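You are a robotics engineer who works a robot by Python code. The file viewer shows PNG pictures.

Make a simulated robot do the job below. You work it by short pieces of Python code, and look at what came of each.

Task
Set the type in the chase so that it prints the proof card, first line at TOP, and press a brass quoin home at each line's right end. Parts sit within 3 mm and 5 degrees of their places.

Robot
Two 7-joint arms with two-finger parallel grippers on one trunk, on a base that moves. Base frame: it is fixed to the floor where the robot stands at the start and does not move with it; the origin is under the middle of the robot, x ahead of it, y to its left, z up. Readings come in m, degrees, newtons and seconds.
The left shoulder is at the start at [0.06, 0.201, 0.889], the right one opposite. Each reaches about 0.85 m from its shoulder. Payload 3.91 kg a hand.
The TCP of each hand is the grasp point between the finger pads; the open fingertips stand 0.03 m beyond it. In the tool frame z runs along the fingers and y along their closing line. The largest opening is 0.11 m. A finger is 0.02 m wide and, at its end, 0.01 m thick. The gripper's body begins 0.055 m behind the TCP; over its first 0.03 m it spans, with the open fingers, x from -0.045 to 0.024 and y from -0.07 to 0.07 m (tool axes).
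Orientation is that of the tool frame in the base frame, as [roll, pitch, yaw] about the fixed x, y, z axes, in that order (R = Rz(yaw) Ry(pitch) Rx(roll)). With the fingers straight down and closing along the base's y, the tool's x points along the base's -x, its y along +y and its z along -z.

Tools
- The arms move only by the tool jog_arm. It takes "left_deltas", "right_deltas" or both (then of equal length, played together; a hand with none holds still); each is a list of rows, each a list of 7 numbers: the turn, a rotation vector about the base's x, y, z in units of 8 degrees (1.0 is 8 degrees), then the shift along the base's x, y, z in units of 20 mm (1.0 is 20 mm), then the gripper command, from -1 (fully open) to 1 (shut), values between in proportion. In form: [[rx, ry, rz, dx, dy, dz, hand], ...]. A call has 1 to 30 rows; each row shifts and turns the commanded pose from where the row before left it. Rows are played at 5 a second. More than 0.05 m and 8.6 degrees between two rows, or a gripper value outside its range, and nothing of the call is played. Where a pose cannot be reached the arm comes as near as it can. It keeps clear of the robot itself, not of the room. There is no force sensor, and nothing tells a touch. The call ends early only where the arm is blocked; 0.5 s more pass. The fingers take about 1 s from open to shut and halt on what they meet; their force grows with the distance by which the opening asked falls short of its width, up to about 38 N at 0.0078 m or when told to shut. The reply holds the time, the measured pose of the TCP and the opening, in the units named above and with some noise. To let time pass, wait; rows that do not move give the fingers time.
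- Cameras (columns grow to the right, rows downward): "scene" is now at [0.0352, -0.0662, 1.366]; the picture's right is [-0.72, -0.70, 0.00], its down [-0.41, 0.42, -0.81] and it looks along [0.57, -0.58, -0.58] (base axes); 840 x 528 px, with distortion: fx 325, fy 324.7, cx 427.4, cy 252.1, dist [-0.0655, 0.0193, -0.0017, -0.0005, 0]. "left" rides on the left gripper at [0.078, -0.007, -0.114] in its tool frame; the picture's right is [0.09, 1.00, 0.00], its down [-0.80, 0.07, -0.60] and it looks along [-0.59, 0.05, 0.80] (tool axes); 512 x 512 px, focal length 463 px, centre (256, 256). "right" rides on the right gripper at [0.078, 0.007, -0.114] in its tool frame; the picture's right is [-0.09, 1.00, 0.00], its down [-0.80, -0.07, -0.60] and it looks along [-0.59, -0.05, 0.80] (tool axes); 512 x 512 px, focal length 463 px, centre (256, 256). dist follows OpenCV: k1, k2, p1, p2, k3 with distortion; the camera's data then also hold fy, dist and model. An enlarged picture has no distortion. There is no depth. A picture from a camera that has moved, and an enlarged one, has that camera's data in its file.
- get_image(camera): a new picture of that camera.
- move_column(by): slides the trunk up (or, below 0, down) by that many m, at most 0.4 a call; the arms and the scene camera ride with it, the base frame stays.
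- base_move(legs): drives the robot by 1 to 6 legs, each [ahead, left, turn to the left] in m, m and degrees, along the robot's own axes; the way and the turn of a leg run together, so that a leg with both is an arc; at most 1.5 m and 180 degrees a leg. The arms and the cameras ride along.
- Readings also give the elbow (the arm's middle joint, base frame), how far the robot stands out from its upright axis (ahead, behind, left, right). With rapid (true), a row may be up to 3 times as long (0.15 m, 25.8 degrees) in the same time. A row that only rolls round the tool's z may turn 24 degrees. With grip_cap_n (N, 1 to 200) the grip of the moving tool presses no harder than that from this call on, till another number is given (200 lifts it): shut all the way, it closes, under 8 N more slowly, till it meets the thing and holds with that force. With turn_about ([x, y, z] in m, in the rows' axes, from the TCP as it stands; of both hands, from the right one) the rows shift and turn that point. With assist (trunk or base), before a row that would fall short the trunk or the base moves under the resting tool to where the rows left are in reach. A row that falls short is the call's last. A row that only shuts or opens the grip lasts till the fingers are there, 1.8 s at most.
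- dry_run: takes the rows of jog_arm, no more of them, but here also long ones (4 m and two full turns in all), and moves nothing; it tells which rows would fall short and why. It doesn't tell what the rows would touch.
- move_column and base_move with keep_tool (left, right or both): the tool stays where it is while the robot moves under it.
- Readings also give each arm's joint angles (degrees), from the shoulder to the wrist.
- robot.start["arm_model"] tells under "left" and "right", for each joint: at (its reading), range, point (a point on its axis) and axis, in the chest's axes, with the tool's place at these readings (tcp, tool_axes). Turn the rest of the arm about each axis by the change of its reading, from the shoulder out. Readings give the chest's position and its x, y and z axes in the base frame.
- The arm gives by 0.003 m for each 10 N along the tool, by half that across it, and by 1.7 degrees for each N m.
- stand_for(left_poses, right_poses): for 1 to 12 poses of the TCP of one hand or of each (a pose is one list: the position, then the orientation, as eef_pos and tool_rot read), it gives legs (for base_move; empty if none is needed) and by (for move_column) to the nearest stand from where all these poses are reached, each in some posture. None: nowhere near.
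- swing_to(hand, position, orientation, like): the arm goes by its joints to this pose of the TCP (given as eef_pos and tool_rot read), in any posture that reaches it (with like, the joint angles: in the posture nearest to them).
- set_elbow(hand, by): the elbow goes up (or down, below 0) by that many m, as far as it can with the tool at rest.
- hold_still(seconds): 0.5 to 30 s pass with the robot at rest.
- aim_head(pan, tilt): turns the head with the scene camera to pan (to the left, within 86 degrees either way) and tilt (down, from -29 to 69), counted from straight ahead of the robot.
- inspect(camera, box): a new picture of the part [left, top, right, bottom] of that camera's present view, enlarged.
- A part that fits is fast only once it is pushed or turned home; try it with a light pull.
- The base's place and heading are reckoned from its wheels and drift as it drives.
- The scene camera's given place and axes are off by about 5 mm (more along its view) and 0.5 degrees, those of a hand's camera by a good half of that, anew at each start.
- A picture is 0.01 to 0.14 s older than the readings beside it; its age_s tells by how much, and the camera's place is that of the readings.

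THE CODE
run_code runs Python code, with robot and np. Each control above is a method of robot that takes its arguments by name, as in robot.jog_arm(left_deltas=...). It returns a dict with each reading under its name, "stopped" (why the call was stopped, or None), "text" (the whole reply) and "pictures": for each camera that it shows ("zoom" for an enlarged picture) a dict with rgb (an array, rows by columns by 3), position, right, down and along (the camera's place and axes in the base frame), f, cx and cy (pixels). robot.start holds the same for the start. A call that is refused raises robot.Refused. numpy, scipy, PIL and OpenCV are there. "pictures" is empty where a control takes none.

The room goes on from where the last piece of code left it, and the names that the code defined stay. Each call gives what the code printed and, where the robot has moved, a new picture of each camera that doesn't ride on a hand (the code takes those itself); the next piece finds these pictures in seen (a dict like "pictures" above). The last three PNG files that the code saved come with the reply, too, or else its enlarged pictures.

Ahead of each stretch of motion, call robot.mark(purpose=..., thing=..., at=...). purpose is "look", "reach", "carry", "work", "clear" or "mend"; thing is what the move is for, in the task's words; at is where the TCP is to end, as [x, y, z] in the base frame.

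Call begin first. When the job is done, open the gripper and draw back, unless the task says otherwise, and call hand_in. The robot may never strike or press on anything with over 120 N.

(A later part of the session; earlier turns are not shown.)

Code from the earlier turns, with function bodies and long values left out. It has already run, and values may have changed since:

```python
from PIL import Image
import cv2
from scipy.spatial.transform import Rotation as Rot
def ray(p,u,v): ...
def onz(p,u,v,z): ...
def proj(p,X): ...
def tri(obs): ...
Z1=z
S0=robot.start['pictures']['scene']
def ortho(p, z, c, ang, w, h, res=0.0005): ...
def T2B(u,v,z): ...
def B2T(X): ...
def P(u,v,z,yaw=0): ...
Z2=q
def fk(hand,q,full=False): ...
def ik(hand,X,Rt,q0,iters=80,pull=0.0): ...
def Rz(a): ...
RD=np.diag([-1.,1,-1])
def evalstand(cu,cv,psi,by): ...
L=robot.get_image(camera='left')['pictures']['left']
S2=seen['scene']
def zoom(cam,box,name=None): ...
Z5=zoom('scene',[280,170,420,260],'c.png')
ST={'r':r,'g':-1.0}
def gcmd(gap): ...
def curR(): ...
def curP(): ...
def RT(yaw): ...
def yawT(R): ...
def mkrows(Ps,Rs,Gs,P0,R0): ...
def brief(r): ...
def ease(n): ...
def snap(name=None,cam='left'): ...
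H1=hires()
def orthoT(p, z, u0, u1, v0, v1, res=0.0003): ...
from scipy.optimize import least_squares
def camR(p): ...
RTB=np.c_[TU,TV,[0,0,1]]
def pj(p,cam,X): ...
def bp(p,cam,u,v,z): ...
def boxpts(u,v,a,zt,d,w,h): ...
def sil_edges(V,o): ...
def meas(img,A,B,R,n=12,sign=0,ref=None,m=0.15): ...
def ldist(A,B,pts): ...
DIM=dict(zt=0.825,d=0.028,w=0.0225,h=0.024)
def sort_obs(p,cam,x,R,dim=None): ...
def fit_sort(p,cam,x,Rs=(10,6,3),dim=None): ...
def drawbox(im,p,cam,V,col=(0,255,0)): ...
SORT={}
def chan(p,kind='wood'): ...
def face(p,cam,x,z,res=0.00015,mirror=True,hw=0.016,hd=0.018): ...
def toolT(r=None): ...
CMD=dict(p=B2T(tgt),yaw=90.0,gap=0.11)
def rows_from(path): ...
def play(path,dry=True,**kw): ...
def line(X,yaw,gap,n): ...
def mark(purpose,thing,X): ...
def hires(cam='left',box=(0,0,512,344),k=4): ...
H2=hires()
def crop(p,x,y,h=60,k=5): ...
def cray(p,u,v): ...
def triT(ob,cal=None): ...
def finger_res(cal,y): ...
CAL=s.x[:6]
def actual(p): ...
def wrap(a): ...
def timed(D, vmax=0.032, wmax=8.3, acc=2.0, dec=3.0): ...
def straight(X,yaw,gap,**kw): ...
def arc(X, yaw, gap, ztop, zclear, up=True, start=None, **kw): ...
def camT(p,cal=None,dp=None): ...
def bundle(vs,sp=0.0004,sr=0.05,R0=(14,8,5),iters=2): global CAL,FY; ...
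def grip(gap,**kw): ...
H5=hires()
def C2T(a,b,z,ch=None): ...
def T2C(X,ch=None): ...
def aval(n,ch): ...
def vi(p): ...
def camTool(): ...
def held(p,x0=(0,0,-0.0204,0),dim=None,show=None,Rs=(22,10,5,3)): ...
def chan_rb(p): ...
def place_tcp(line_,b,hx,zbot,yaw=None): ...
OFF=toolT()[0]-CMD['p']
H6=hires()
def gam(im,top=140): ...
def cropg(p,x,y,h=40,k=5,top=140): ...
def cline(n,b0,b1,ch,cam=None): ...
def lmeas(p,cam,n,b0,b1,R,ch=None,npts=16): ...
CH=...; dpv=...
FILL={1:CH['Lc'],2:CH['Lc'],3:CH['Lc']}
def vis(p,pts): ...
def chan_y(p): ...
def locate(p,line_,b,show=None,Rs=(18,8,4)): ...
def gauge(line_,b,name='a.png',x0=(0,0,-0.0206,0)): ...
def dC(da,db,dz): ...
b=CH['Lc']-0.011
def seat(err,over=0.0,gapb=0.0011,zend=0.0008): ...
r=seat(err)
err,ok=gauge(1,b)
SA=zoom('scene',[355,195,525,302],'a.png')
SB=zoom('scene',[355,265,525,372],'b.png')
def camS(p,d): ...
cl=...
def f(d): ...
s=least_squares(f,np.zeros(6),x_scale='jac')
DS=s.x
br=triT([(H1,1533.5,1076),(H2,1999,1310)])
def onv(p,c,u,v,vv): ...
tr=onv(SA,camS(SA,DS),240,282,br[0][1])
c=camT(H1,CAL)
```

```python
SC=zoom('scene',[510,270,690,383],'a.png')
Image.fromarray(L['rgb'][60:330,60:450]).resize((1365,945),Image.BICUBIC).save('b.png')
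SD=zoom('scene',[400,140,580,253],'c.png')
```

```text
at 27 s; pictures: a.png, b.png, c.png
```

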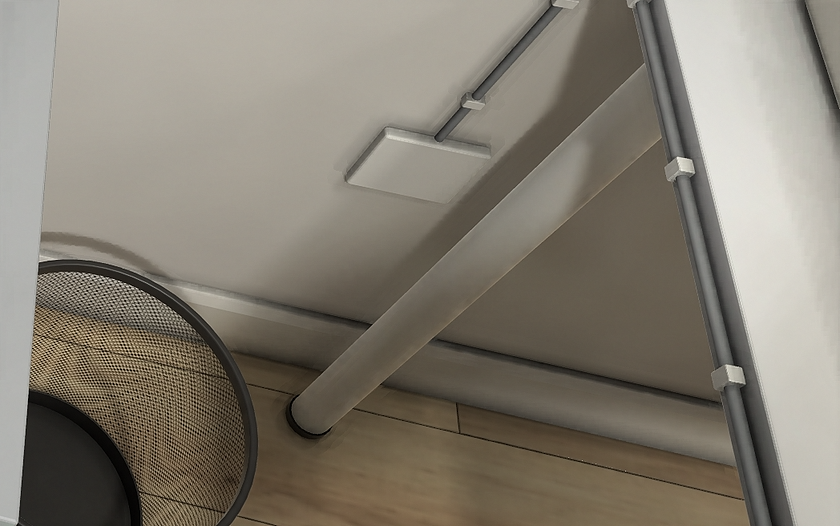

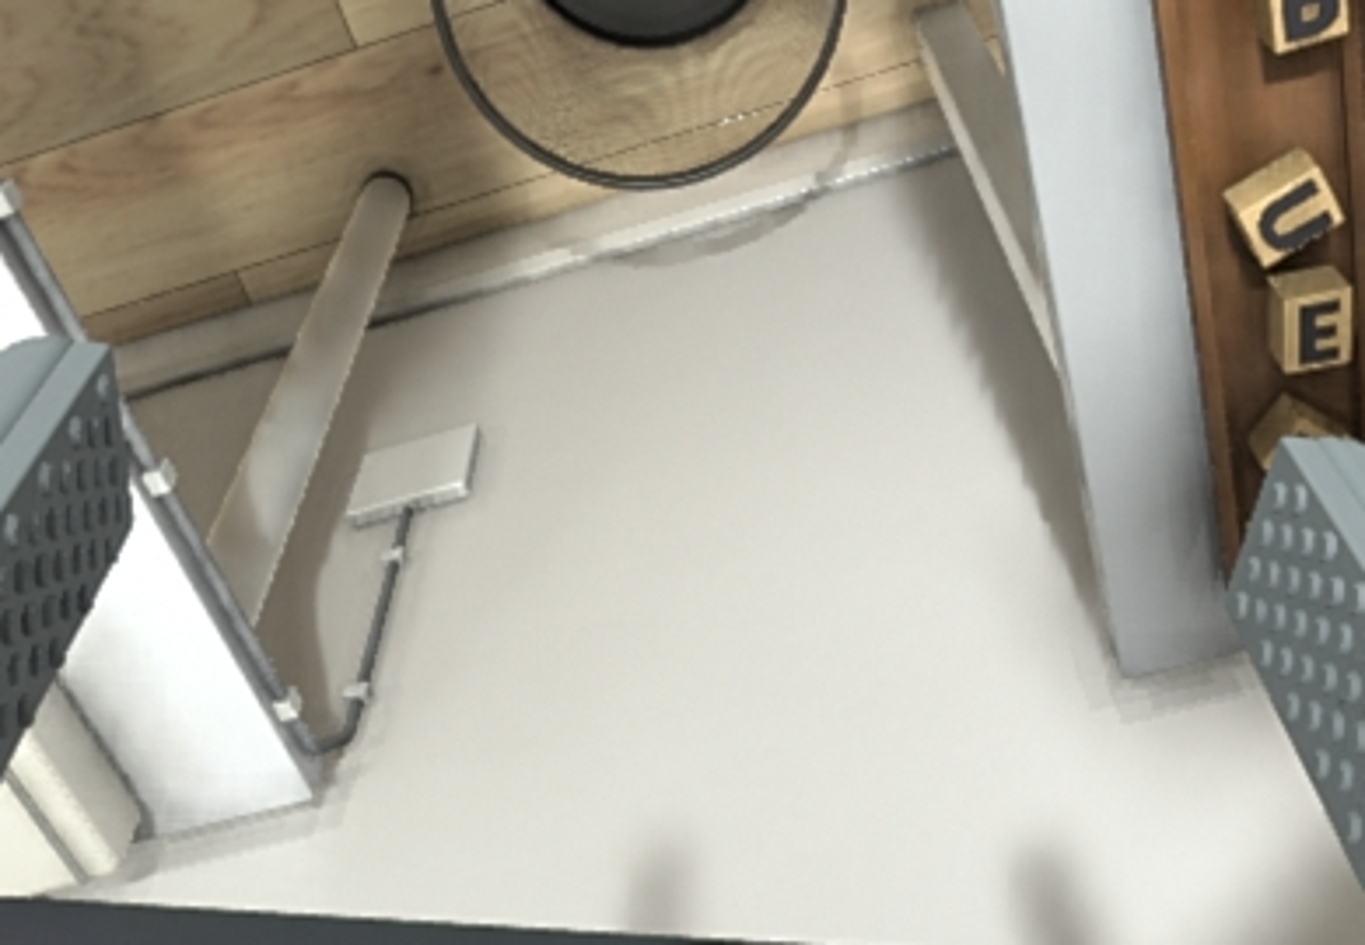

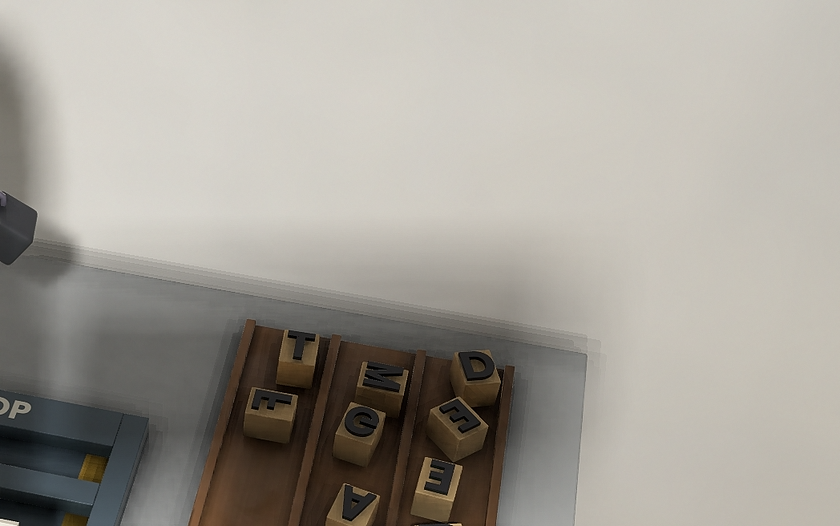

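```python
L['r']={'left_eef_pos':[0.2766,-0.6357,1.2408],'left_tool_rot':[180.0,0.0,88.0]}
def tri2(ob):
    A=np.zeros((3,3));b=np.zeros(3);rs=[]
    for p,c,u,v in ob:
        o,R=c;d=R@cray(p,u,v);d/=np.linalg.norm(d);M=np.eye(3)-np.outer(d,d);A+=M;b+=M@o;rs.append((o,M))
    X=np.linalg.solve(A,b);return X,[round(float(np.linalg.norm(M@(X-o))),4) for o,M in rs]
cL=camT(L,CAL);cS=camS(SC,DS)
def l_(x,y): return (L,cL,60+x/3.5,60+y/3.5)
print('plate low left',tri2([(SC,cS,346,180),l_(475,425)]))
print('plate top left back',tri2([(SC,cS,387,127),l_(468,496)]))
print('plate top right back',tri2([(SC,cS,489,147),l_(354,527)]))
print('clip',tri2([(SC,cS,474,101),l_(395,553)]))
print('table corner',tri2([(SD,camS(SD,DS),587,354),l_(1122,677)]))
print('floor seam at skirting',tri2([(SC,cS,457,403),l_(251,303)]),bp(SC,cS,457,403,0),bp(L,cL,*l_(251,303)[2:],0),bp(L,cL,*l_(930,103)[2:],0))
print('table far edge',bp(SD,camS(SD,DS),587,354,0.808),bp(SD,camS(SD,DS),70,263,0.808))
print('table left edge',bp(H5,camT(H5,CAL),100,1244,0.808),bp(H5,camT(H5,CAL),1100,1312,0.808))
cS2=camS(S2,DS)
for u,v in [(309,2),(347,172)]:
    o,d=ray(S2,u,v);d=Rot.from_rotvec(DS[3:]).as_matrix()@RTB.T@d;o=cS2[0]
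    print('corner',[(o+d*(uu-o[0])/d[0]).round(3) for uu in (0.51,0.53)])
```

```text
plate low left (array([ 0.5214, -0.6321,  0.3499]), [0.0026, 0.0026])
plate top left back (array([ 0.5309, -0.6337,  0.4301]), [0.0009, 0.0009])
plate top right back (array([ 0.5275, -0.7111,  0.4385]), [0.0007, 0.0007])
clip (array([ 0.5125, -0.6642,  0.5151]), [0.0011, 0.0011])
table corner (array([ 0.5072, -0.2859,  0.7956]), [0.0014, 0.0014])
floor seam at skirting (array([ 0.5177, -0.8833, -0.0139]), [0.0018, 0.0018]) [ 0.5114 -0.875   0.    ] [ 0.5123 -0.8796  0.    ] [ 0.5079 -0.27    0.    ]
table far edge [ 0.4956 -0.2831  0.808 ] [0.4898 0.0576 0.808 ]
table left edge [0.4604 0.26   0.808 ] [0.2863 0.2564 0.808 ]
corner [array([0.51 , 0.285, 1.285]), array([0.53 , 0.297, 1.28 ])]
corner [array([0.51 , 0.284, 0.836]), array([0.53 , 0.297, 0.819])]
at 27 s; pictures: none, as the robot has not moved
```

```python
def gboxes(gap):
    g=gap/2
    return {'f1':((-.011,.011),(g,g+.011),(0,.03)),'f2':((-.011,.011),(-g-.011,-g),(0,.03)),
     'F1':((-.013,.013),(g,g+.017),(-.055,0)),'F2':((-.013,.013),(-g-.017,-g),(-.055,0)),
     'body':((-.045,.024),(-.055,.055),(-.085,-.055)),'upper':((-.045,.035),(-.055,.055),(-.135,-.085)),
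     'cam':((.065,.112),(-.03,.016),(-.152,-.10))}
def corners(bx): return np.array([[x,y,z] for x in bx[0] for y in bx[1] for z in bx[2]])
def overlay(p,pos,rot,gap,k=3,box=None):
    R=Rot.from_euler('xyz',rot,degrees=True).as_matrix()
    l,t,rr,b=box;im=cv2.resize(p['rgb'][t:b,l:rr],None,fx=k,fy=k,interpolation=cv2.INTER_CUBIC)
    for n,bx in gboxes(gap).items():
        Pp=((proj(p,corners(bx)@R.T+pos)-[l,t])*k).astype(int)
        for i in range(8):
            for j in (1,2,4):
                if not i&j: cv2.line(im,tuple(Pp[i].tolist()),tuple(Pp[i|j].tolist()),{'body':(255,0,0),'upper':(255,255,0)}.get(n,(0,255,0)),1)
    return im
a=overlay(S2,[0.2766,-0.6357,1.2408],[180,0,88],0.11,3,(570,0,840,240))
b_=overlay(S0,[0.4452,-0.0171,1.1007],[180,-0.1,180],0.11,3,(0,135,230,375))
Image.fromarray(np.hstack([a,b_])).save('a.png')
Image.fromarray(overlay(Z1,[0.2967,-0.42,1.1126],[179.8,-0.1,-179.9],0.11,2,(400,0,800,320))).save('b.png')
zoom('scene',[345,120,445,240],'c.png');
```

```text
at 27 s; pictures: a.png, b.png, c.png
```

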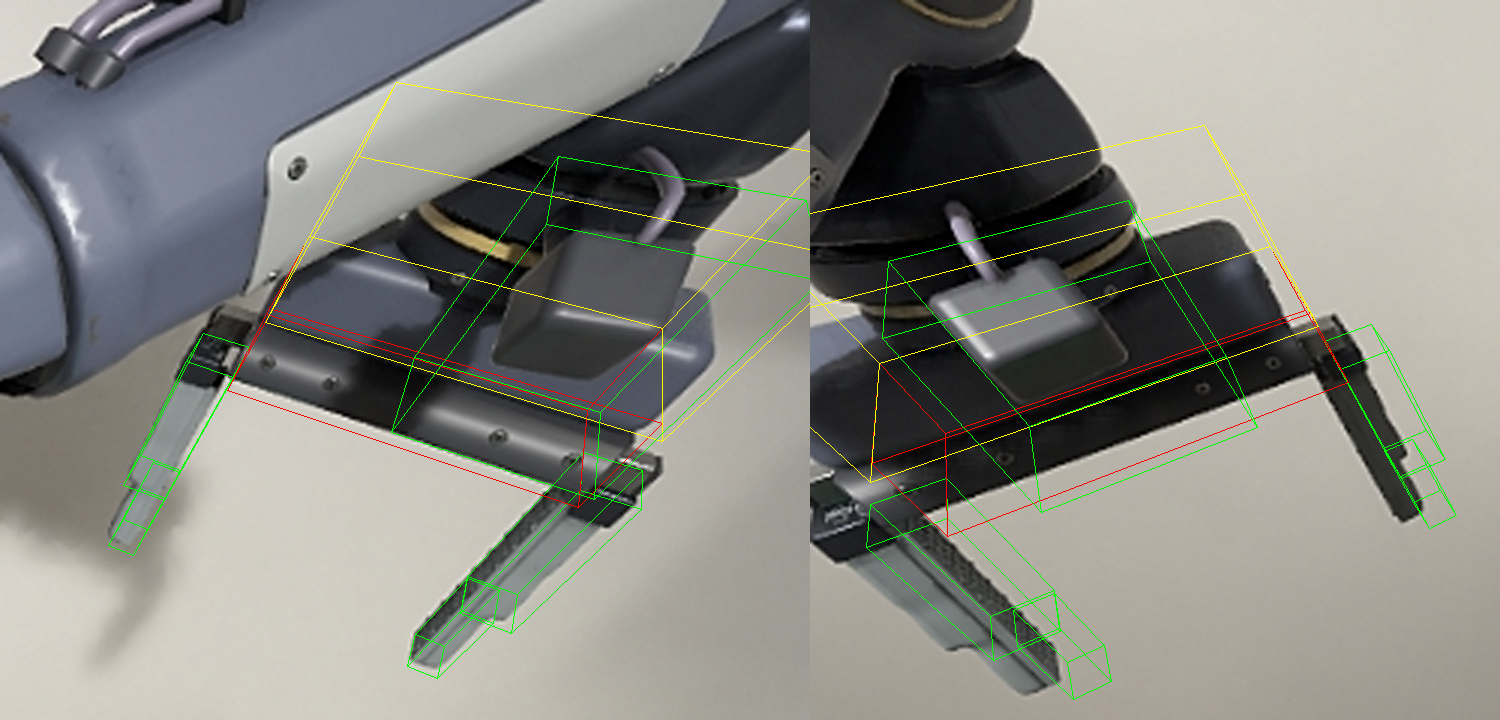

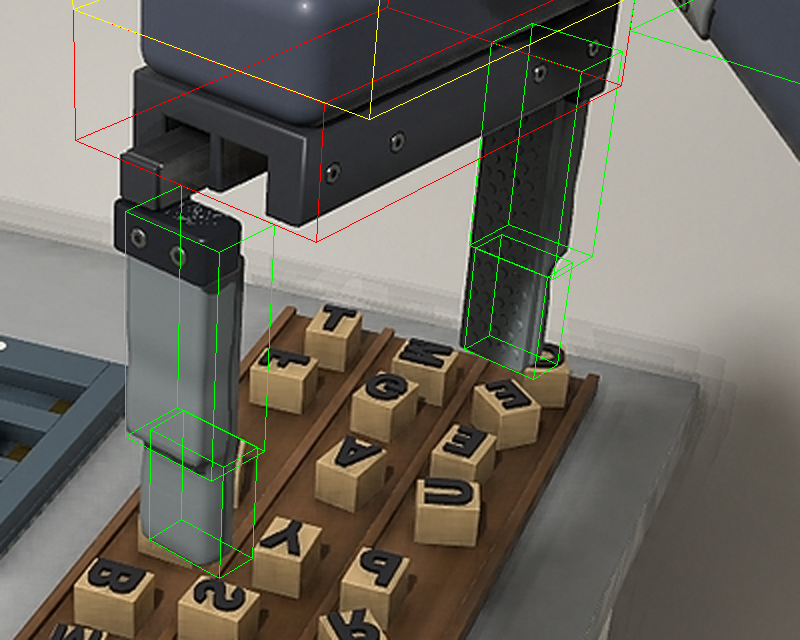

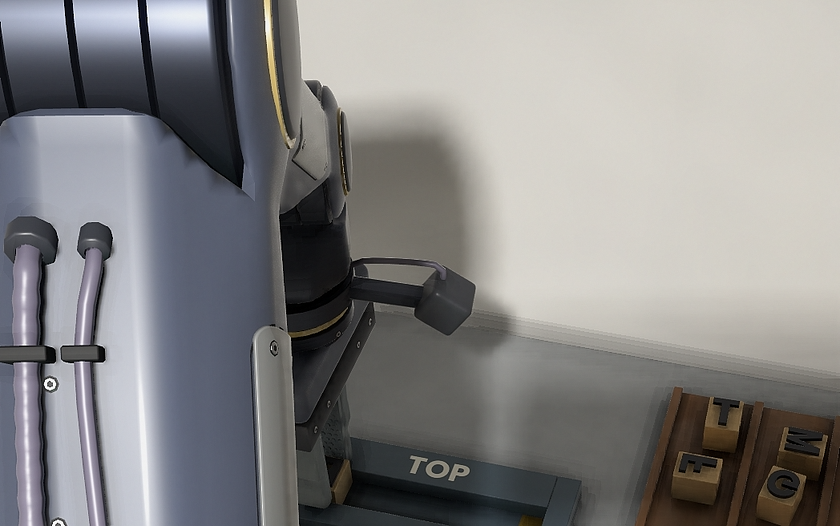

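```python
def rect(c,a,hx,hy):
    R=Rz(a)[:2,:2];return np.array([[hx,hy],[-hx,hy],[-hx,-hy],[hx,-hy]])@R.T+c
def pdist(A,B):
    def d1(A,B): return min(-cv2.pointPolygonTest((B*1e4).astype(np.float32),(float(p[0]*1e4),float(p[1]*1e4)),True)/1e4 for p in np.concatenate([np.linspace(A[i],A[(i+1)%4],12) for i in range(4)]))
    return min(d1(A,B),d1(B,A))
def finger_room(k,left,gap=0.036,dy=0):
    x=SORT[k];out=[]
    for sg in (1,-1):
        c=x[:2]+Rz(x[2]+dy)[:2,0]*sg*(gap/2+0.0055);F=rect(c,x[2]+dy,0.0055,0.0105)
        out.append(min((round(pdist(F,rect(SORT[j][:2],SORT[j][2],0.014,0.011))*1000,1),j) for j in left if j!=k))
    return out
ORDER=['E2','M1','M2','U','S','N','E1','D','R2','A1','G','H','Y','T','R3','A2','P']
left=[k for k in SORT if k!='R1']
for k in ORDER:
    print(k,finger_room(k,left,dy=7 if k=='M2' else 0));left.remove(k)
# the proof's S, rectified, against the sort's S both ways up
src=np.float32([[136,85],[347,132],[323,338],[125,276]]);W,Hh=1980,1730
card=cv2.warpPerspective(Z1['rgb'],cv2.getPerspectiveTransform(src,np.float32([[0,0],[W,0],[W,Hh],[0,Hh]])),(W,Hh),flags=cv2.INTER_CUBIC)
src=np.float32([[-3,155],[325,117],[458,331],[182,373]])
card2=cv2.warpPerspective(Z2['rgb'],cv2.getPerspectiveTransform(src,np.float32([[0,0],[W,0],[W,Hh],[0,Hh]])),(W,Hh),flags=cv2.INTER_CUBIC)
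fs=face(H1,camT(H1,CAL),SORT['S'],DIM['zt']+0.0015,res=0.00008)
Image.fromarray(np.hstack([card[330:780,270:670],card2[330:780,270:670],fs[:450,:400],fs[::-1,::-1][:450,:400]])).save('a.png')
```

```text
E2 [(3.6, 'E1'), (1.6, 'U')]
M1 [(6.2, 'E1'), (12.9, 'T')]
M2 [(6.6, 'R3'), (7.9, 'B')]
U [(9.9, 'A1'), (50.9, 'A1')]
S [(1.6, 'B'), (12.6, 'R2')]
N [(38.9, 'B'), (11.1, 'Y')]
E1 [(9.1, 'D'), (37.5, 'D')]
D [(52.6, 'G'), (72.0, 'G')]
R2 [(4.0, 'H'), (1.7, 'P')]
A1 [(30.2, 'Y'), (18.0, 'G')]
G [(26.8, 'F'), (30.7, 'T')]
H [(31.9, 'L'), (-1.4, 'A2')]
Y [(20.6, 'P'), (23.1, 'P')]
T [(57.5, 'F'), (10.5, 'F')]
R3 [(6.7, 'K'), (53.1, 'K')]
A2 [(41.4, 'L'), (42.5, 'K')]
P [(95.8, 'B'), (66.8, 'L')]
at 27 s; pictures: a.png
```

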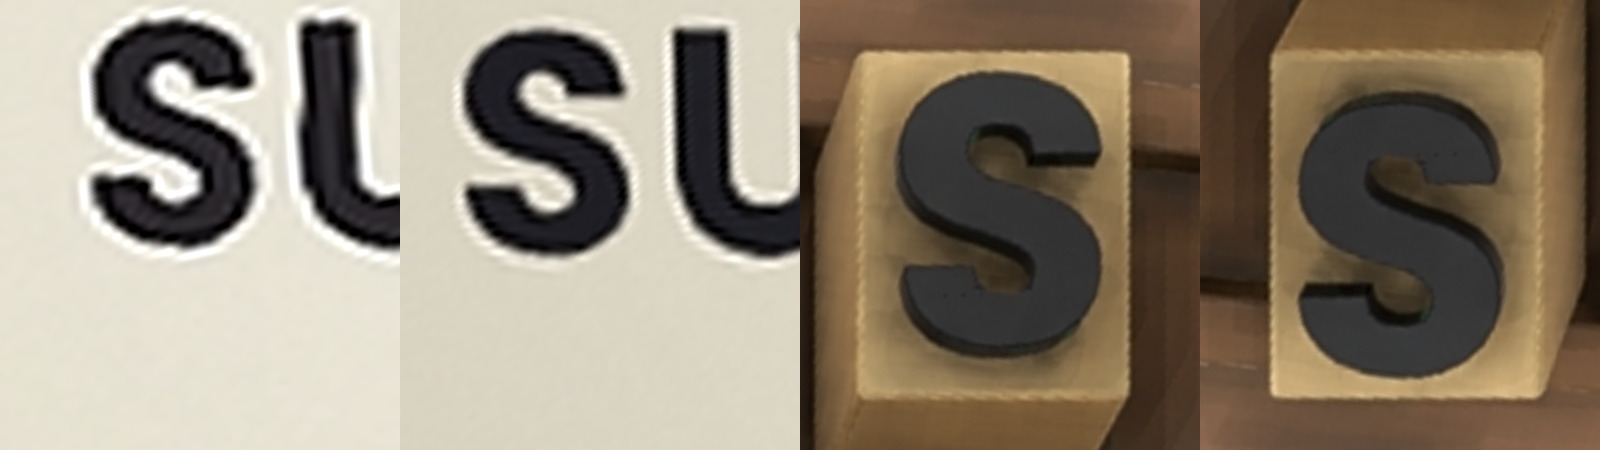

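```python
ORDER=['E1','M1','M2','U','S','N','E2','D','R3','A2','G','H','Y','T','R2','A1','P']
left=[k for k in SORT if k!='R1']
for k in ORDER:
    print(k,finger_room(k,left,dy=7 if k=='M2' else 0),end='; ');left.remove(k)
def gpoints(gap):
    g=gap/2;hy=max(0.056,g+0.018)
    bxs=[((-.011,.011),(g,g+.011),(0,.03)),((-.011,.011),(-g-.011,-g),(0,.03)),((-.013,.013),(g,g+.017),(-.055,0)),((-.013,.013),(-g-.017,-g),(-.055,0)),
      ((-.026,.025),(-hy,hy),(-.115,-.055)),((-.046,0),(-.035,.035),(-.115,-.055)),((.068,.11),(-.023,.009),(-.145,-.103)),((.03,.07),(-.016,.004),(-.135,-.115))]
    pts=[]
    for bx in bxs:
        ax=[np.linspace(a,b,max(2,int((b-a)/0.012)+2)) for a,b in bx]
        G=np.array(np.meshgrid(*ax)).reshape(3,-1).T
        m=np.zeros(len(G),bool)
        for j in range(3): m|=(G[:,j]==bx[j][0])|(G[:,j]==bx[j][1])
        pts.append(G[m])
    t=np.linspace(0,2*np.pi,16,endpoint=False)
    for z,rr in [(-.12,.042),(-.14,.045),(-.16,.05),(-.18,.055),(-.205,.058),(-.23,.055)]: pts.append(np.c_[rr*np.cos(t),rr*np.sin(t),np.full(16,z)])
    return np.concatenate(pts)
CB=np.array([0.0865,-0.0283,0.822]);CE1=np.array([-0.0176,0.9998,0]);CE2=np.array([0.056,0,0.163]);CHT=np.linalg.norm(CE2);CE2=CE2/CHT;CN=np.cross(CE1,CE2)
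def clear_pts(G):
    d=G-CB;a=d@CE1;h=d@CE2;n=d@CN
    card=np.sqrt(np.maximum(0,np.maximum(-a,a-0.2))**2+np.maximum(0,np.maximum(-h,h-CHT-0.003))**2+np.maximum(0,np.abs(n)-0.0015)**2).min()
    return np.array([card,(0.513-0.015*(G[:,1]+0.2)-G[:,0]).min(),(0.280+0.017*(G[:,0]-0.3)-G[:,1]).min()])
def clear(X,yaw,gap): return clear_pts(gpoints(gap)@(Rz(yaw)@RD).T+X)
def check(path,start=None):
    pts=[start or (CMD['p'],CMD['yaw'],CMD['gap'])]+list(path);out=[]
    for a,b in zip(pts[:-1],pts[1:]):
        for t in (0.5,1): out.append(clear(a[0]+(b[0]-a[0])*t+OFF,a[1]+(b[1]-a[1])*t,a[2]+(b[2]-a[2])*t))
    return (np.min(out,0)*1000).round(0)
print()
for k in ORDER: print(k,(clear([*SORT[k][:2],0.852],90+SORT[k][2]+(7 if k=='M2' else 0),0.036)*1000).round(0),end='; ')
print('\nline3',[(clear(C2T(-CH['pitch'],0.139,z),91,0.036)*1000).round(0) for z in (0.852,0.866,0.89)])
print('OFF',toolT()[0]+ST['dp'][:3]-CMD['p'],CMD)
```

```text
E1 [(6.4, 'M1'), (10.9, 'E2')]; M1 [(17.2, 'D'), (12.9, 'T')]; M2 [(6.6, 'R3'), (7.9, 'B')]; U [(9.9, 'A1'), (16.6, 'E2')]; S [(1.6, 'B'), (12.6, 'R2')]; N [(38.9, 'B'), (11.1, 'Y')]; E2 [(29.8, 'G'), (18.3, 'A1')]; D [(52.6, 'G'), (72.0, 'G')]; R3 [(6.7, 'K'), (53.1, 'K')]; A2 [(-1.4, 'H'), (42.5, 'K')]; G [(18.0, 'A1'), (30.7, 'T')]; H [(0.3, 'R2'), (26.0, 'L')]; Y [(20.6, 'P'), (23.1, 'P')]; T [(57.5, 'F'), (10.5, 'F')]; R2 [(40.7, 'P'), (1.7, 'P')]; A1 [(43.2, 'P'), (46.6, 'F')]; P [(95.8, 'B'), (66.8, 'L')]; 
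E1 [261.  24. 433.]; M1 [204.  39. 386.]; M2 [ 16. 322. 278.]; U [182. 103. 430.]; S [ 69. 215. 370.]; N [ 67. 163. 328.]; E2 [210. 109. 428.]; D [253.  11. 391.]; R3 [ 30. 375. 326.]; A2 [152. 355. 445.]; G [204.  76. 324.]; H [135. 313. 429.]; Y [ 72. 216. 328.]; T [235.  25. 332.]; R2 [ 93. 264. 397.]; A1 [155. 139. 329.]; P [141. 221. 423.]; 
line3 [array([ 28., 229., 101.]), array([ 24., 229., 101.]), array([ 23., 229., 101.])]
OFF [-0.0004  0.0026  0.0002] {'p': array([0.3134, 0.1197, 0.8524]), 'yaw': np.float64(90.67426696255956), 'gap': np.float64(0.023)}
at 27 s; pictures: none, as the robot has not moved
```

```python
OFF=np.array([-0.0003,0.0025,0.0003]);ZG=0.8522;GAP=0.036;GRIP=0.023
NAME=lambda k:'type '+('heart' if k=='H' else k[0])
def slot_b(i): return CH['Lc']-0.011-0.02195*i
def release(thing):
    mark('clear',thing,CMD['p']+OFF);return grip(GAP)
def show_pick(k,name='a.png',others=()):
    p=hires(box=(96,0,448,260));cam=camT(p,CAL);im=p['rgb'].copy()
    ST['p']=p
    drawbox(im,p,cam,boxpts(*SORT[k],**DIM))
    for j in others: drawbox(im,p,cam,boxpts(*SORT[j],**DIM),(0,255,255))
    Image.fromarray(im).resize((704,520),Image.LANCZOS).save(name)
def reach(k,yaw=None,shift=(0,0),z=None,gap=None,ztop=0.89,minc=8):
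    x=SORT[k];yaw=90+x[2] if yaw is None else yaw
    X=np.r_[x[:2]+Rz(x[2])[:2,:2]@np.array(shift),ZG if z is None else z]
    path=arc(X-OFF,yaw,gap or GAP,ztop,(0.872,0.876));c=check(path);print(k,'rows',len(path),'clear',c)
    assert c.min()>=minc
    mark('reach',NAME(k),X);r=play(path);brief(r);print('  miss',((toolT()[0]-X)*1e3).round(1))
FILL[1]=slot_b(0)-0.011
release('type R');reach('E1');show_pick('E1')
```

```text
E1 rows 15 clear [115.  24. 100.]
t 32.2 stop None T [ 0.3962 -0.2108  0.8514] yaw 135.2 rot [-179.8, 0.1, -115.7] gap 0.0363 
  q [-13.8, 62.8, -34.8, 57.7, 11.7, 63.4, 147.5] elb [ 0.125 -0.151  1.196] chest z 1.0274
  miss [ 0.2 -0.9 -0.8]
at 32 s; pictures: scene, a.png
```

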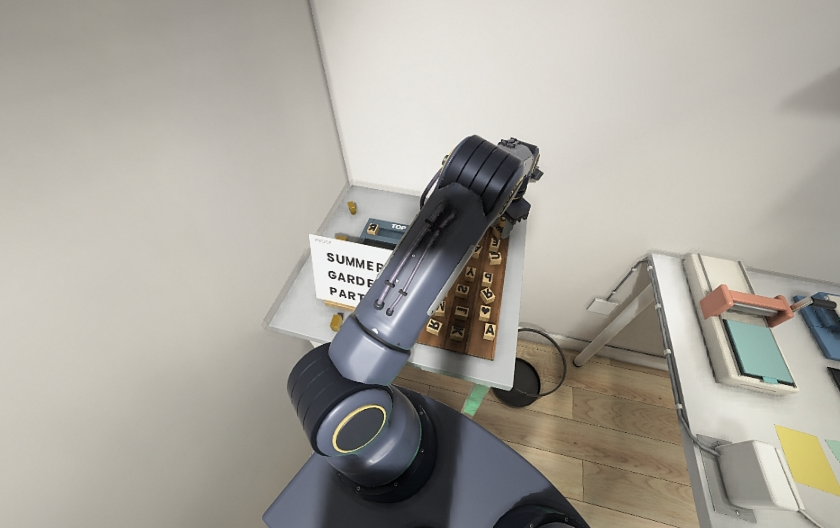

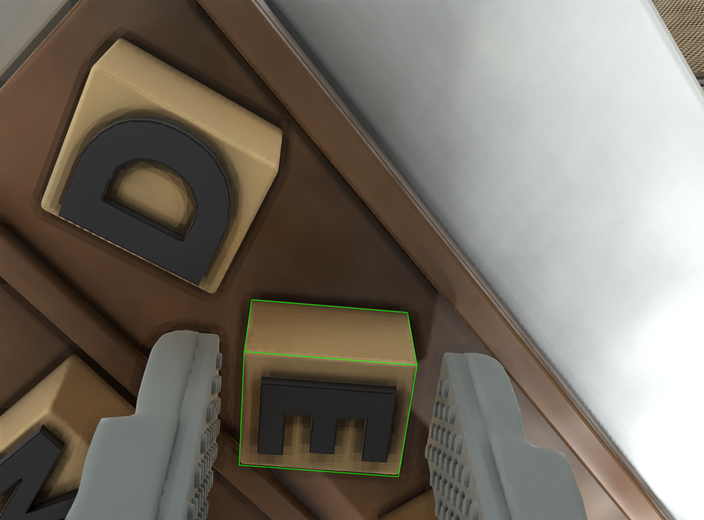

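```python
SQ1=zoom('scene',[295,280,425,362],'b.png');SQ2=zoom('scene',[300,185,430,267]);SCARD=zoom('scene',[300,228,420,303])
def carry(k,line_,i,ztop=0.897,minc=8,hx=(0.0003,0.0001,-0.0205,0),yaw=None,via=None):
    b=slot_b(i);X,yw=place_tcp(line_,b-0.0026,np.array(hx),CH['zr']+0.0035)
    mark('reach',NAME(k),CMD['p']+OFF);r=grip(GRIP)
    print('  gap',r['left_finger_gap']);assert 0.0255<r['left_finger_gap']<0.0285
    path=arc(X-OFF,yw,GRIP,ztop,(0.880,0.884)) if via is None else via(X-OFF,yw)
    c=check(path);print(k,'rows',len(path),'clear',c);assert c.min()>=minc
    mark('carry',NAME(k)+' to line %d'%line_,X-[0,0,0.0135]);r=play(path);brief(r)
    return gauge(line_,b,x0=hx)
err,ok=carry('E1',1,1)
```

```text
gap 0.0268
E1 rows 15 clear [114.  24. 125.]
t 36.5 stop None T [0.3132 0.0967 0.8652] yaw 90.9 rot [-179.9, -0.2, -160.0] gap 0.0268 
  q [14.2, 35.2, -29.3, 85.7, 0.8, 50.3, 74.4] elb [0.084 0.032 1.273] chest z 1.0277
  held [ -0.12   0.06 -20.24  -0.29] fit 0.25 [12, 12, 12, 12] | dp [-0.5  -0.    0.54] fit 0.08 53 | err a,b,z,yaw [-0.69 -2.85 13.1  -0.28]
at 36 s; pictures: scene, b.png, a.png
```

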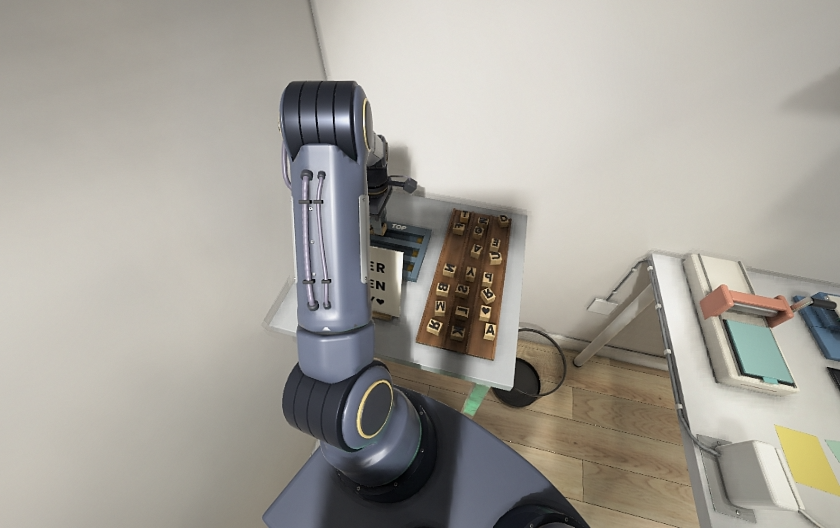

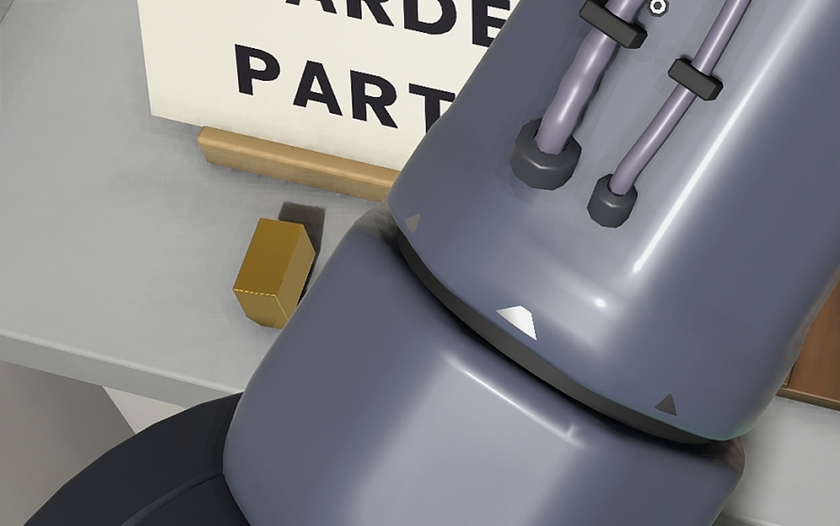

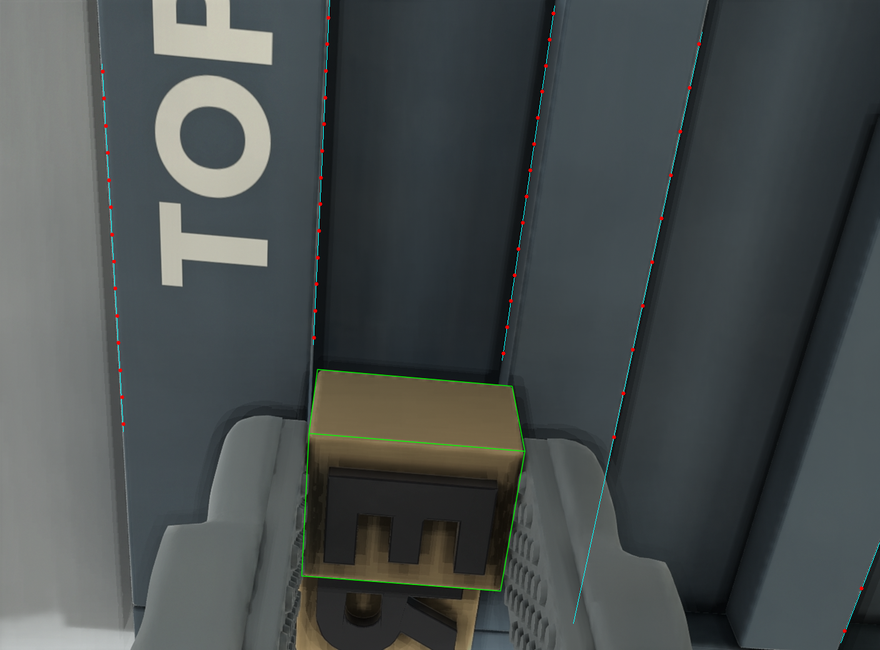

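```python
def seat(err,over=0.0001,zend=0.0009):
    p=CMD['p'];y=CMD['yaw']-err[3];g=CMD['gap'];dz=zend-err[2];da=-err[0]
    db=0.0 if err[1]<-0.0012 else -err[1]-0.0012
    e=-err[1]+over
    pts=[p+dC(da,db,-0.0008),p+dC(da,db,dz*0.3),p+dC(da,db,dz*0.68),p+dC(da,db+(e-db)*0.3,dz),p+dC(da,e,dz)]
    return play([(q,y,g) for q in pts],dry=False)
r=seat(err);brief(r)
err,ok=gauge(1,slot_b(1),x0=tuple(ST['hx']))
```

```text
t 37.8 stop None T [0.3138 0.0984 0.8544] yaw 91.0 rot [179.8, -0.2, -159.9] gap 0.0268 
  q [15.3, 36.6, -28.9, 85.4, 1.5, 49.2, 73.8] elb [0.089 0.029 1.264] chest z 1.0277
  held [ -0.23   0.11 -20.49  -0.3 ] fit 0.24 [12, 10, 12, 12] | dp [ 0.23  0.   -0.05] fit 0.08 50 | err a,b,z,yaw [ 0.51 -1.05  1.46 -0.25]
at 38 s; pictures: scene, a.png
```

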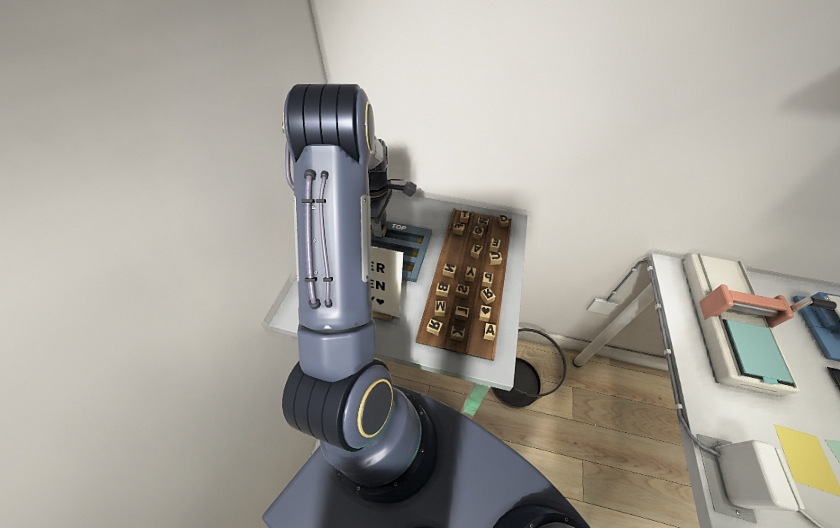

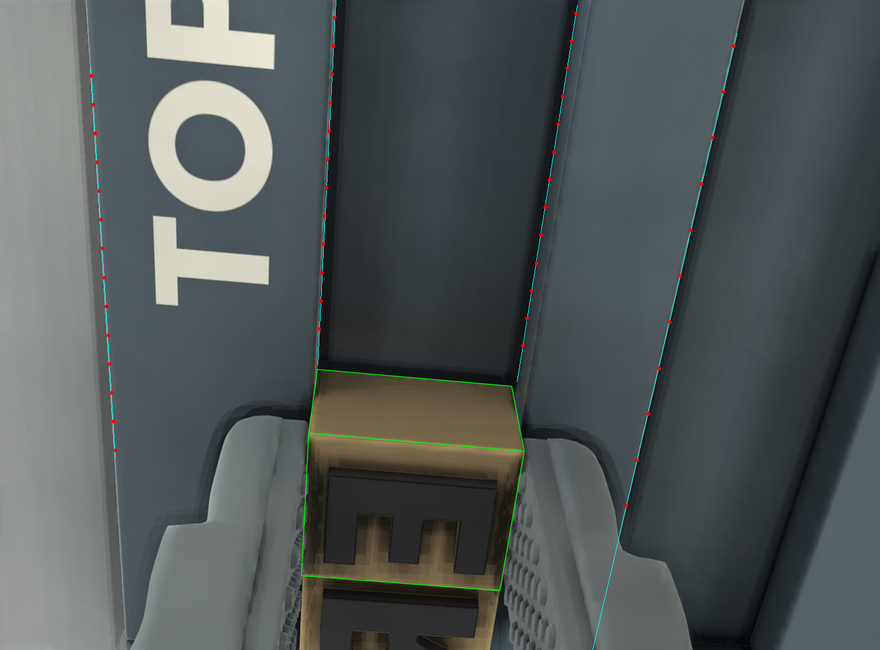

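```python
Tc=T2C(bp(H6,camT(H6,CAL,dpv[3]),641.8,153.3,CH['zr']));p=ST['p']
g=cv2.cvtColor(p['rgb'],cv2.COLOR_RGB2GRAY);q0=pj(p,camT(p,CAL,ST['dp']),C2T(*Tc))[0]
q=cv2.cornerSubPix(g,np.float32([[q0-.5]]),(14,14),(-1,-1),(3,30,0.01))[0,0]+.5
print('T corner seen minus known (mm)',(T2C(bp(p,camT(p,CAL,ST['dp']),*q,CH['zr']))-Tc)*1e3)
def carry(k,line_,i,ztop=0.897,minc=8,hx=(0.0003,0.0001,-0.0205,0),via=None,name='a.png'):
    b=slot_b(i);X,yw=place_tcp(line_,b-(0.003 if i else 0.002),np.array(hx),CH['zr']+0.0035)
    mark('reach',NAME(k),CMD['p']+OFF);r=grip(GRIP)
    assert 0.0255<r['left_finger_gap']<0.0285,r['left_finger_gap']
    path=arc(X-OFF,yw,GRIP,ztop,(0.880,0.884)) if via is None else via(X-OFF,yw)
    c=check(path);print(k,'gap',r['left_finger_gap'],'rows',len(path),'clear',c);assert c.min()>=minc
    mark('carry',NAME(k)+' to line %d'%line_,X-[0,0,0.0135]);r=play(path);brief(r)
    return gauge(line_,b,x0=hx,name=name)
def pick_offset(k):
    # where the sort lies between the open fingers
    p=ST['p'];hx,e,n=held(p,(0,0,DIM['zt']-toolT()[0][2],0),Rs=(30,12,5,3))
    print('  between fingers',(hx*[1e3,1e3,1e3,1]).round(1),'fit %.2f'%e,n);return hx
FILL[1]=slot_b(1)-0.012
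release('type E');reach('M1');show_pick('M1','b.png');hx=pick_offset('M1')
assert abs(hx[0])<0.002 and abs(hx[1])<0.0025
err,ok=carry('M1',1,2,hx=(hx[0],0.0001,-0.0205,0))
```

```text
T corner seen minus known (mm) [-0. -0.  0.]
M1 rows 15 clear [115.  39. 122.]
t 42.4 stop None T [ 0.415  -0.1619  0.8528] yaw -0.4 rot [179.7, -0.3, 108.7] gap 0.0364 
  q [3.7, 58.0, -6.2, 55.5, -16.3, 65.3, 20.4] elb [ 0.15  -0.062  1.189] chest z 1.0273
  miss [-1.  -0.3  0.6]
  between fingers [ -1.1   0.5 -20.4   0.1] fit 0.21 [12, 12, 12, 0]
M1 gap 0.0273 rows 16 clear [114.  39. 149.]
t 46.4 stop None T [0.3142 0.073  0.8651] yaw 91.3 rot [179.8, 0.0, -159.6] gap 0.027 
  q [11.4, 35.3, -28.9, 86.9, -0.3, 49.8, 78.3] elb [0.081 0.021 1.275] chest z 1.0273
  held [ -0.67   0.22 -20.56  -0.26] fit 0.09 [12, 12, 12, 0] | dp [0.13 0.   0.71] fit 0.07 52 | err a,b,z,yaw [ 0.47 -3.96 12.85 -0.06]
at 46 s; pictures: scene, b.png, a.png
```

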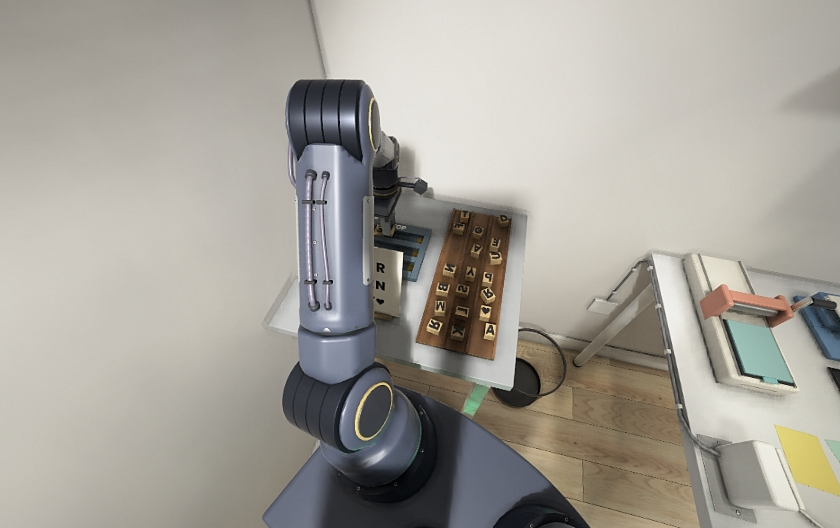

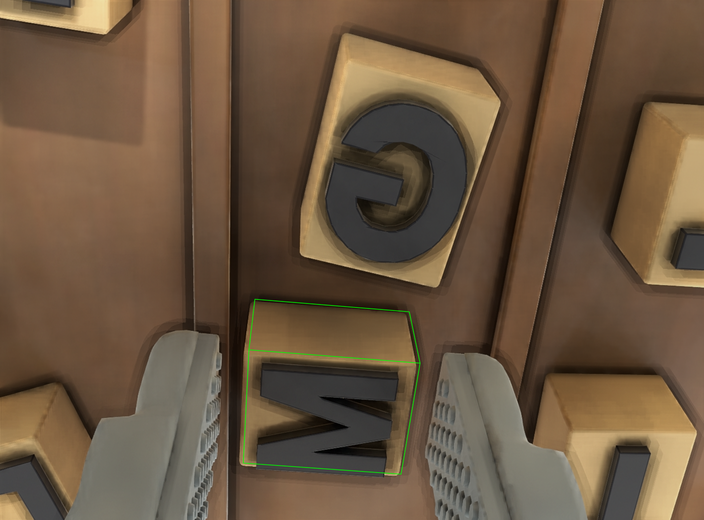

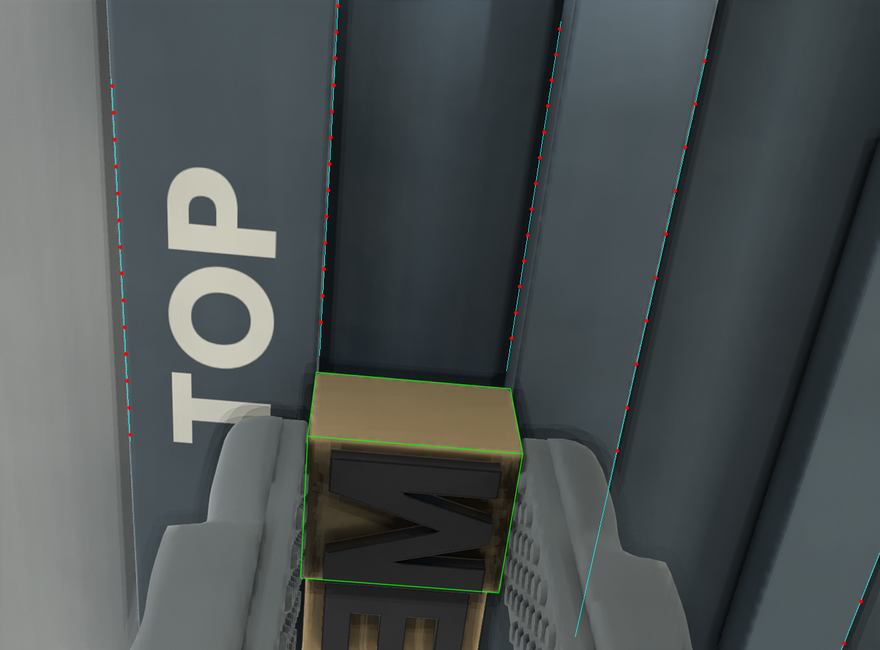

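```python
def seat_check(err,line_,i,over=0.0002,name='a.png'):
    assert abs(err[0])<0.0018 and abs(err[3])<1.5 and -0.006<err[1]<0 and 0.0105<err[2]<0.016,err
    r=seat(err,over)
    e,ok=gauge(line_,slot_b(i),x0=tuple(ST['hx']),name=name)
    FILL[line_]=slot_b(i)-0.0125
    return e
e=seat_check(err,1,2)
def curve(X,yaw,gap,ctrl,ztop,zclear,ysched=None,start=None,**kw):
    p,y,g=start or (CMD['p'],CMD['yaw'],CMD['gap']);X=np.array(X,float)
    za=max(p[2],zclear[0]);zb=max(X[2],zclear[1])
    t=np.linspace(0,1,300);h=t*t*(3-2*t)
    C=[p[:2]]+[np.array(c) for c in ctrl]+[X[:2]]
    from math import comb
    n=len(C)-1;xy=sum(comb(n,i)*((1-h)**(n-i)*h**i)[:,None]*C[i] for i in range(n+1))
    base=za+(zb-za)*h;z=base+(ztop-base)*np.sin(np.pi*t)**0.8
    hy=h if ysched is None else ysched(h)
    D=np.c_[xy,z,y+(yaw-y)*hy,g+(gap-g)*np.clip(h*1.5,0,1)]
    return timed(np.r_[[np.r_[p,y,g]],D,[np.r_[X,yaw,gap]]],**kw)
x=SORT['M2'];XM=np.r_[x[:2],ZG];st=(CMD['p'],CMD['yaw'],GAP)
for ctrl in ([],[(0.22,-0.16)],[(0.26,-0.12),(0.12,-0.2)],[(0.25,-0.1),(0.14,-0.17)]):
    for pw in (1,1.6,2.2):
        path=curve(XM-OFF,90+x[2]+7,GAP,ctrl,0.89,(0.872,0.876),lambda h:h**pw,start=st);print(ctrl,pw,len(path),check(path,st))
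```

```text
held [ -1.     0.22 -21.24  -0.24] fit 0.12 [12, 12, 12, 0] | dp [1.34 0.   0.25] fit 0.11 49 | err a,b,z,yaw [-0.28 -0.03  1.22 -0.16]
[] 1 24 [  5. 138. 145.]
[] 1.6 25 [ 12. 138. 145.]
[] 2.2 25 [  1. 138. 145.]
[(0.22, -0.16)] 1 24 [ 16. 138. 145.]
[(0.22, -0.16)] 1.6 26 [ 16. 138. 145.]
[(0.22, -0.16)] 2.2 27 [ 16. 138. 145.]
[(0.26, -0.12), (0.12, -0.2)] 1 24 [ 16. 138. 145.]
[(0.26, -0.12), (0.12, -0.2)] 1.6 26 [ 16. 138. 145.]
[(0.26, -0.12), (0.12, -0.2)] 2.2 28 [ 16. 138. 145.]
[(0.25, -0.1), (0.14, -0.17)] 1 24 [ 16. 138. 145.]
[(0.25, -0.1), (0.14, -0.17)] 1.6 26 [ 16. 138. 145.]
[(0.25, -0.1), (0.14, -0.17)] 2.2 27 [ 16. 138. 145.]
at 48 s; pictures: scene, a.png
```

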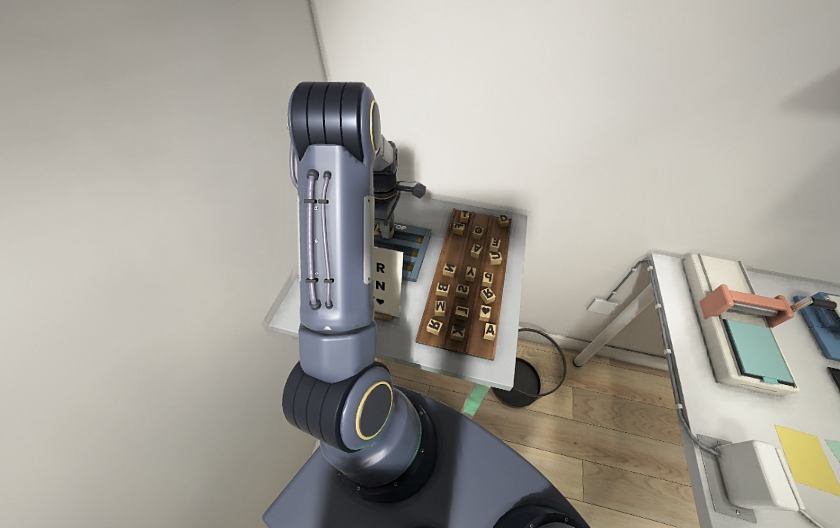

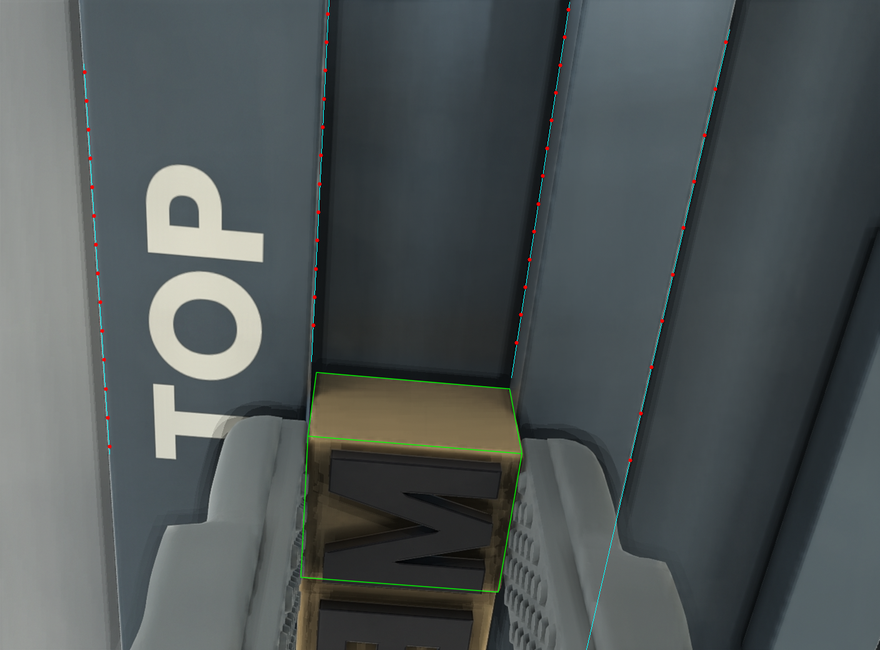

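```python
def reach(k,dy=0,wrapy=0,shift=(0,0),z=None,gap=None,ztop=0.89,minc=10,ctrl=(),ysched=None):
    x=SORT[k];yaw=90+x[2]+dy+wrapy
    X=np.r_[x[:2]+Rz(x[2])[:2,:2]@np.array(shift),ZG if z is None else z]
    path=curve(X-OFF,yaw,gap or GAP,ctrl,ztop,(0.872,0.876),ysched);c=check(path);print(k,'rows',len(path),'clear',c)
    assert c.min()>=minc
    mark('reach',NAME(k),np.r_[X[:2],ZG]);r=play(path);brief(r);print('  miss',((toolT()[0]-X)*1e3).round(1))
release('type M');reach('M2',dy=7,ctrl=[(0.22,-0.16)]);show_pick('M2','b.png')
```

```text
M2 rows 24 clear [ 16. 138. 145.]
t 54.4 stop None T [ 0.1281 -0.1098  0.8524] yaw -73.1 rot [179.9, -0.1, 36.0] gap 0.0362 
  q [2.7, 23.1, -0.2, 128.2, -38.3, 33.8, -21.8] elb [0.02  0.025 1.315] chest z 1.0273
  miss [-0.2 -0.1  0.2]
at 54 s; pictures: scene, b.png
```

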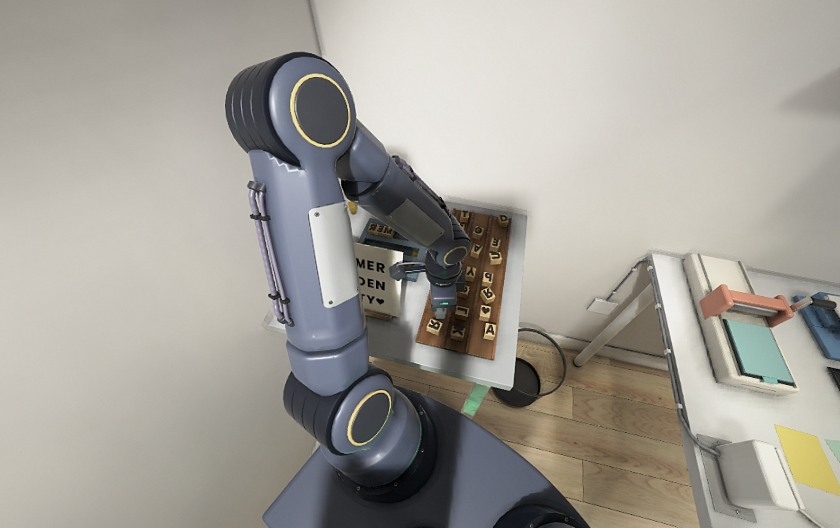

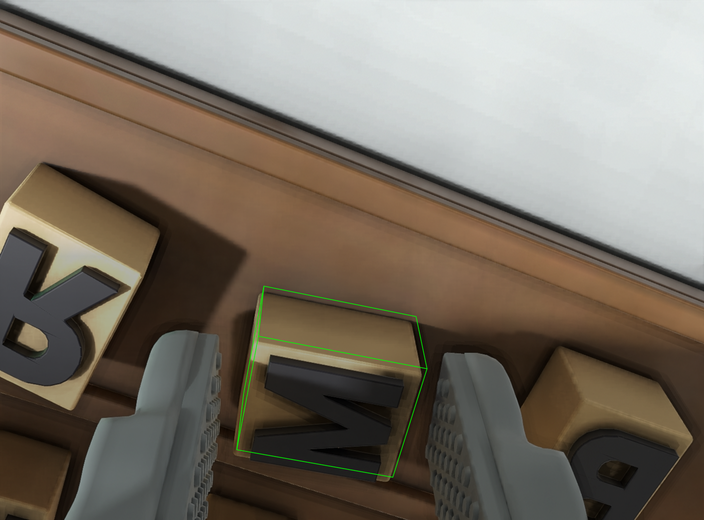

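```python
def carry(k,line_,i,ztop=0.897,minc=10,hx=(0.0003,0.0001,-0.0205,0),ctrl=(),ysched=None,name='a.png',wrapy=0):
    b=slot_b(i);X,yw=place_tcp(line_,b-(0.0027 if i else 0.002),np.array(hx),CH['zr']+0.0035)
    path=curve(X-OFF,yw+wrapy,GRIP,ctrl,ztop,(0.880,0.884),ysched,start=(CMD['p'],CMD['yaw'],GRIP))
    c=check(path);assert c.min()>=minc,c
    mark('reach',NAME(k),CMD['p']+OFF);r=grip(GRIP)
    print(k,'gap',r['left_finger_gap'],'rows',len(path),'clear',c)
    assert 0.0255<r['left_finger_gap']<0.0285,r['left_finger_gap']
    mark('carry',NAME(k)+' to line %d'%line_,X-[0,0,0.0135]);r=play(path);brief(r)
    return gauge(line_,b,x0=hx,name=name)
err,ok=carry('M2',1,3,hx=(-0.0009,0.0001,-0.0206,0),ctrl=[(0.22,-0.16)])
```

```text
M2 gap 0.0274 rows 24 clear [ 17. 137. 170.]
t 60.7 stop None T [0.3145 0.051  0.8661] yaw 91.3 rot [-179.8, 0.2, -159.6] gap 0.0273 
  q [8.8, 35.4, -28.6, 88.2, -1.4, 48.9, 81.9] elb [0.08  0.012 1.277] chest z 1.0277
  held [ -1.11   0.18 -20.65  -0.5 ] fit 0.06 [12, 12, 12, 0] | dp [0.1  0.15 0.27] fit 0.07 64 | err a,b,z,yaw [ 0.61 -3.29 13.33 -0.23]
at 61 s; pictures: scene, a.png
```

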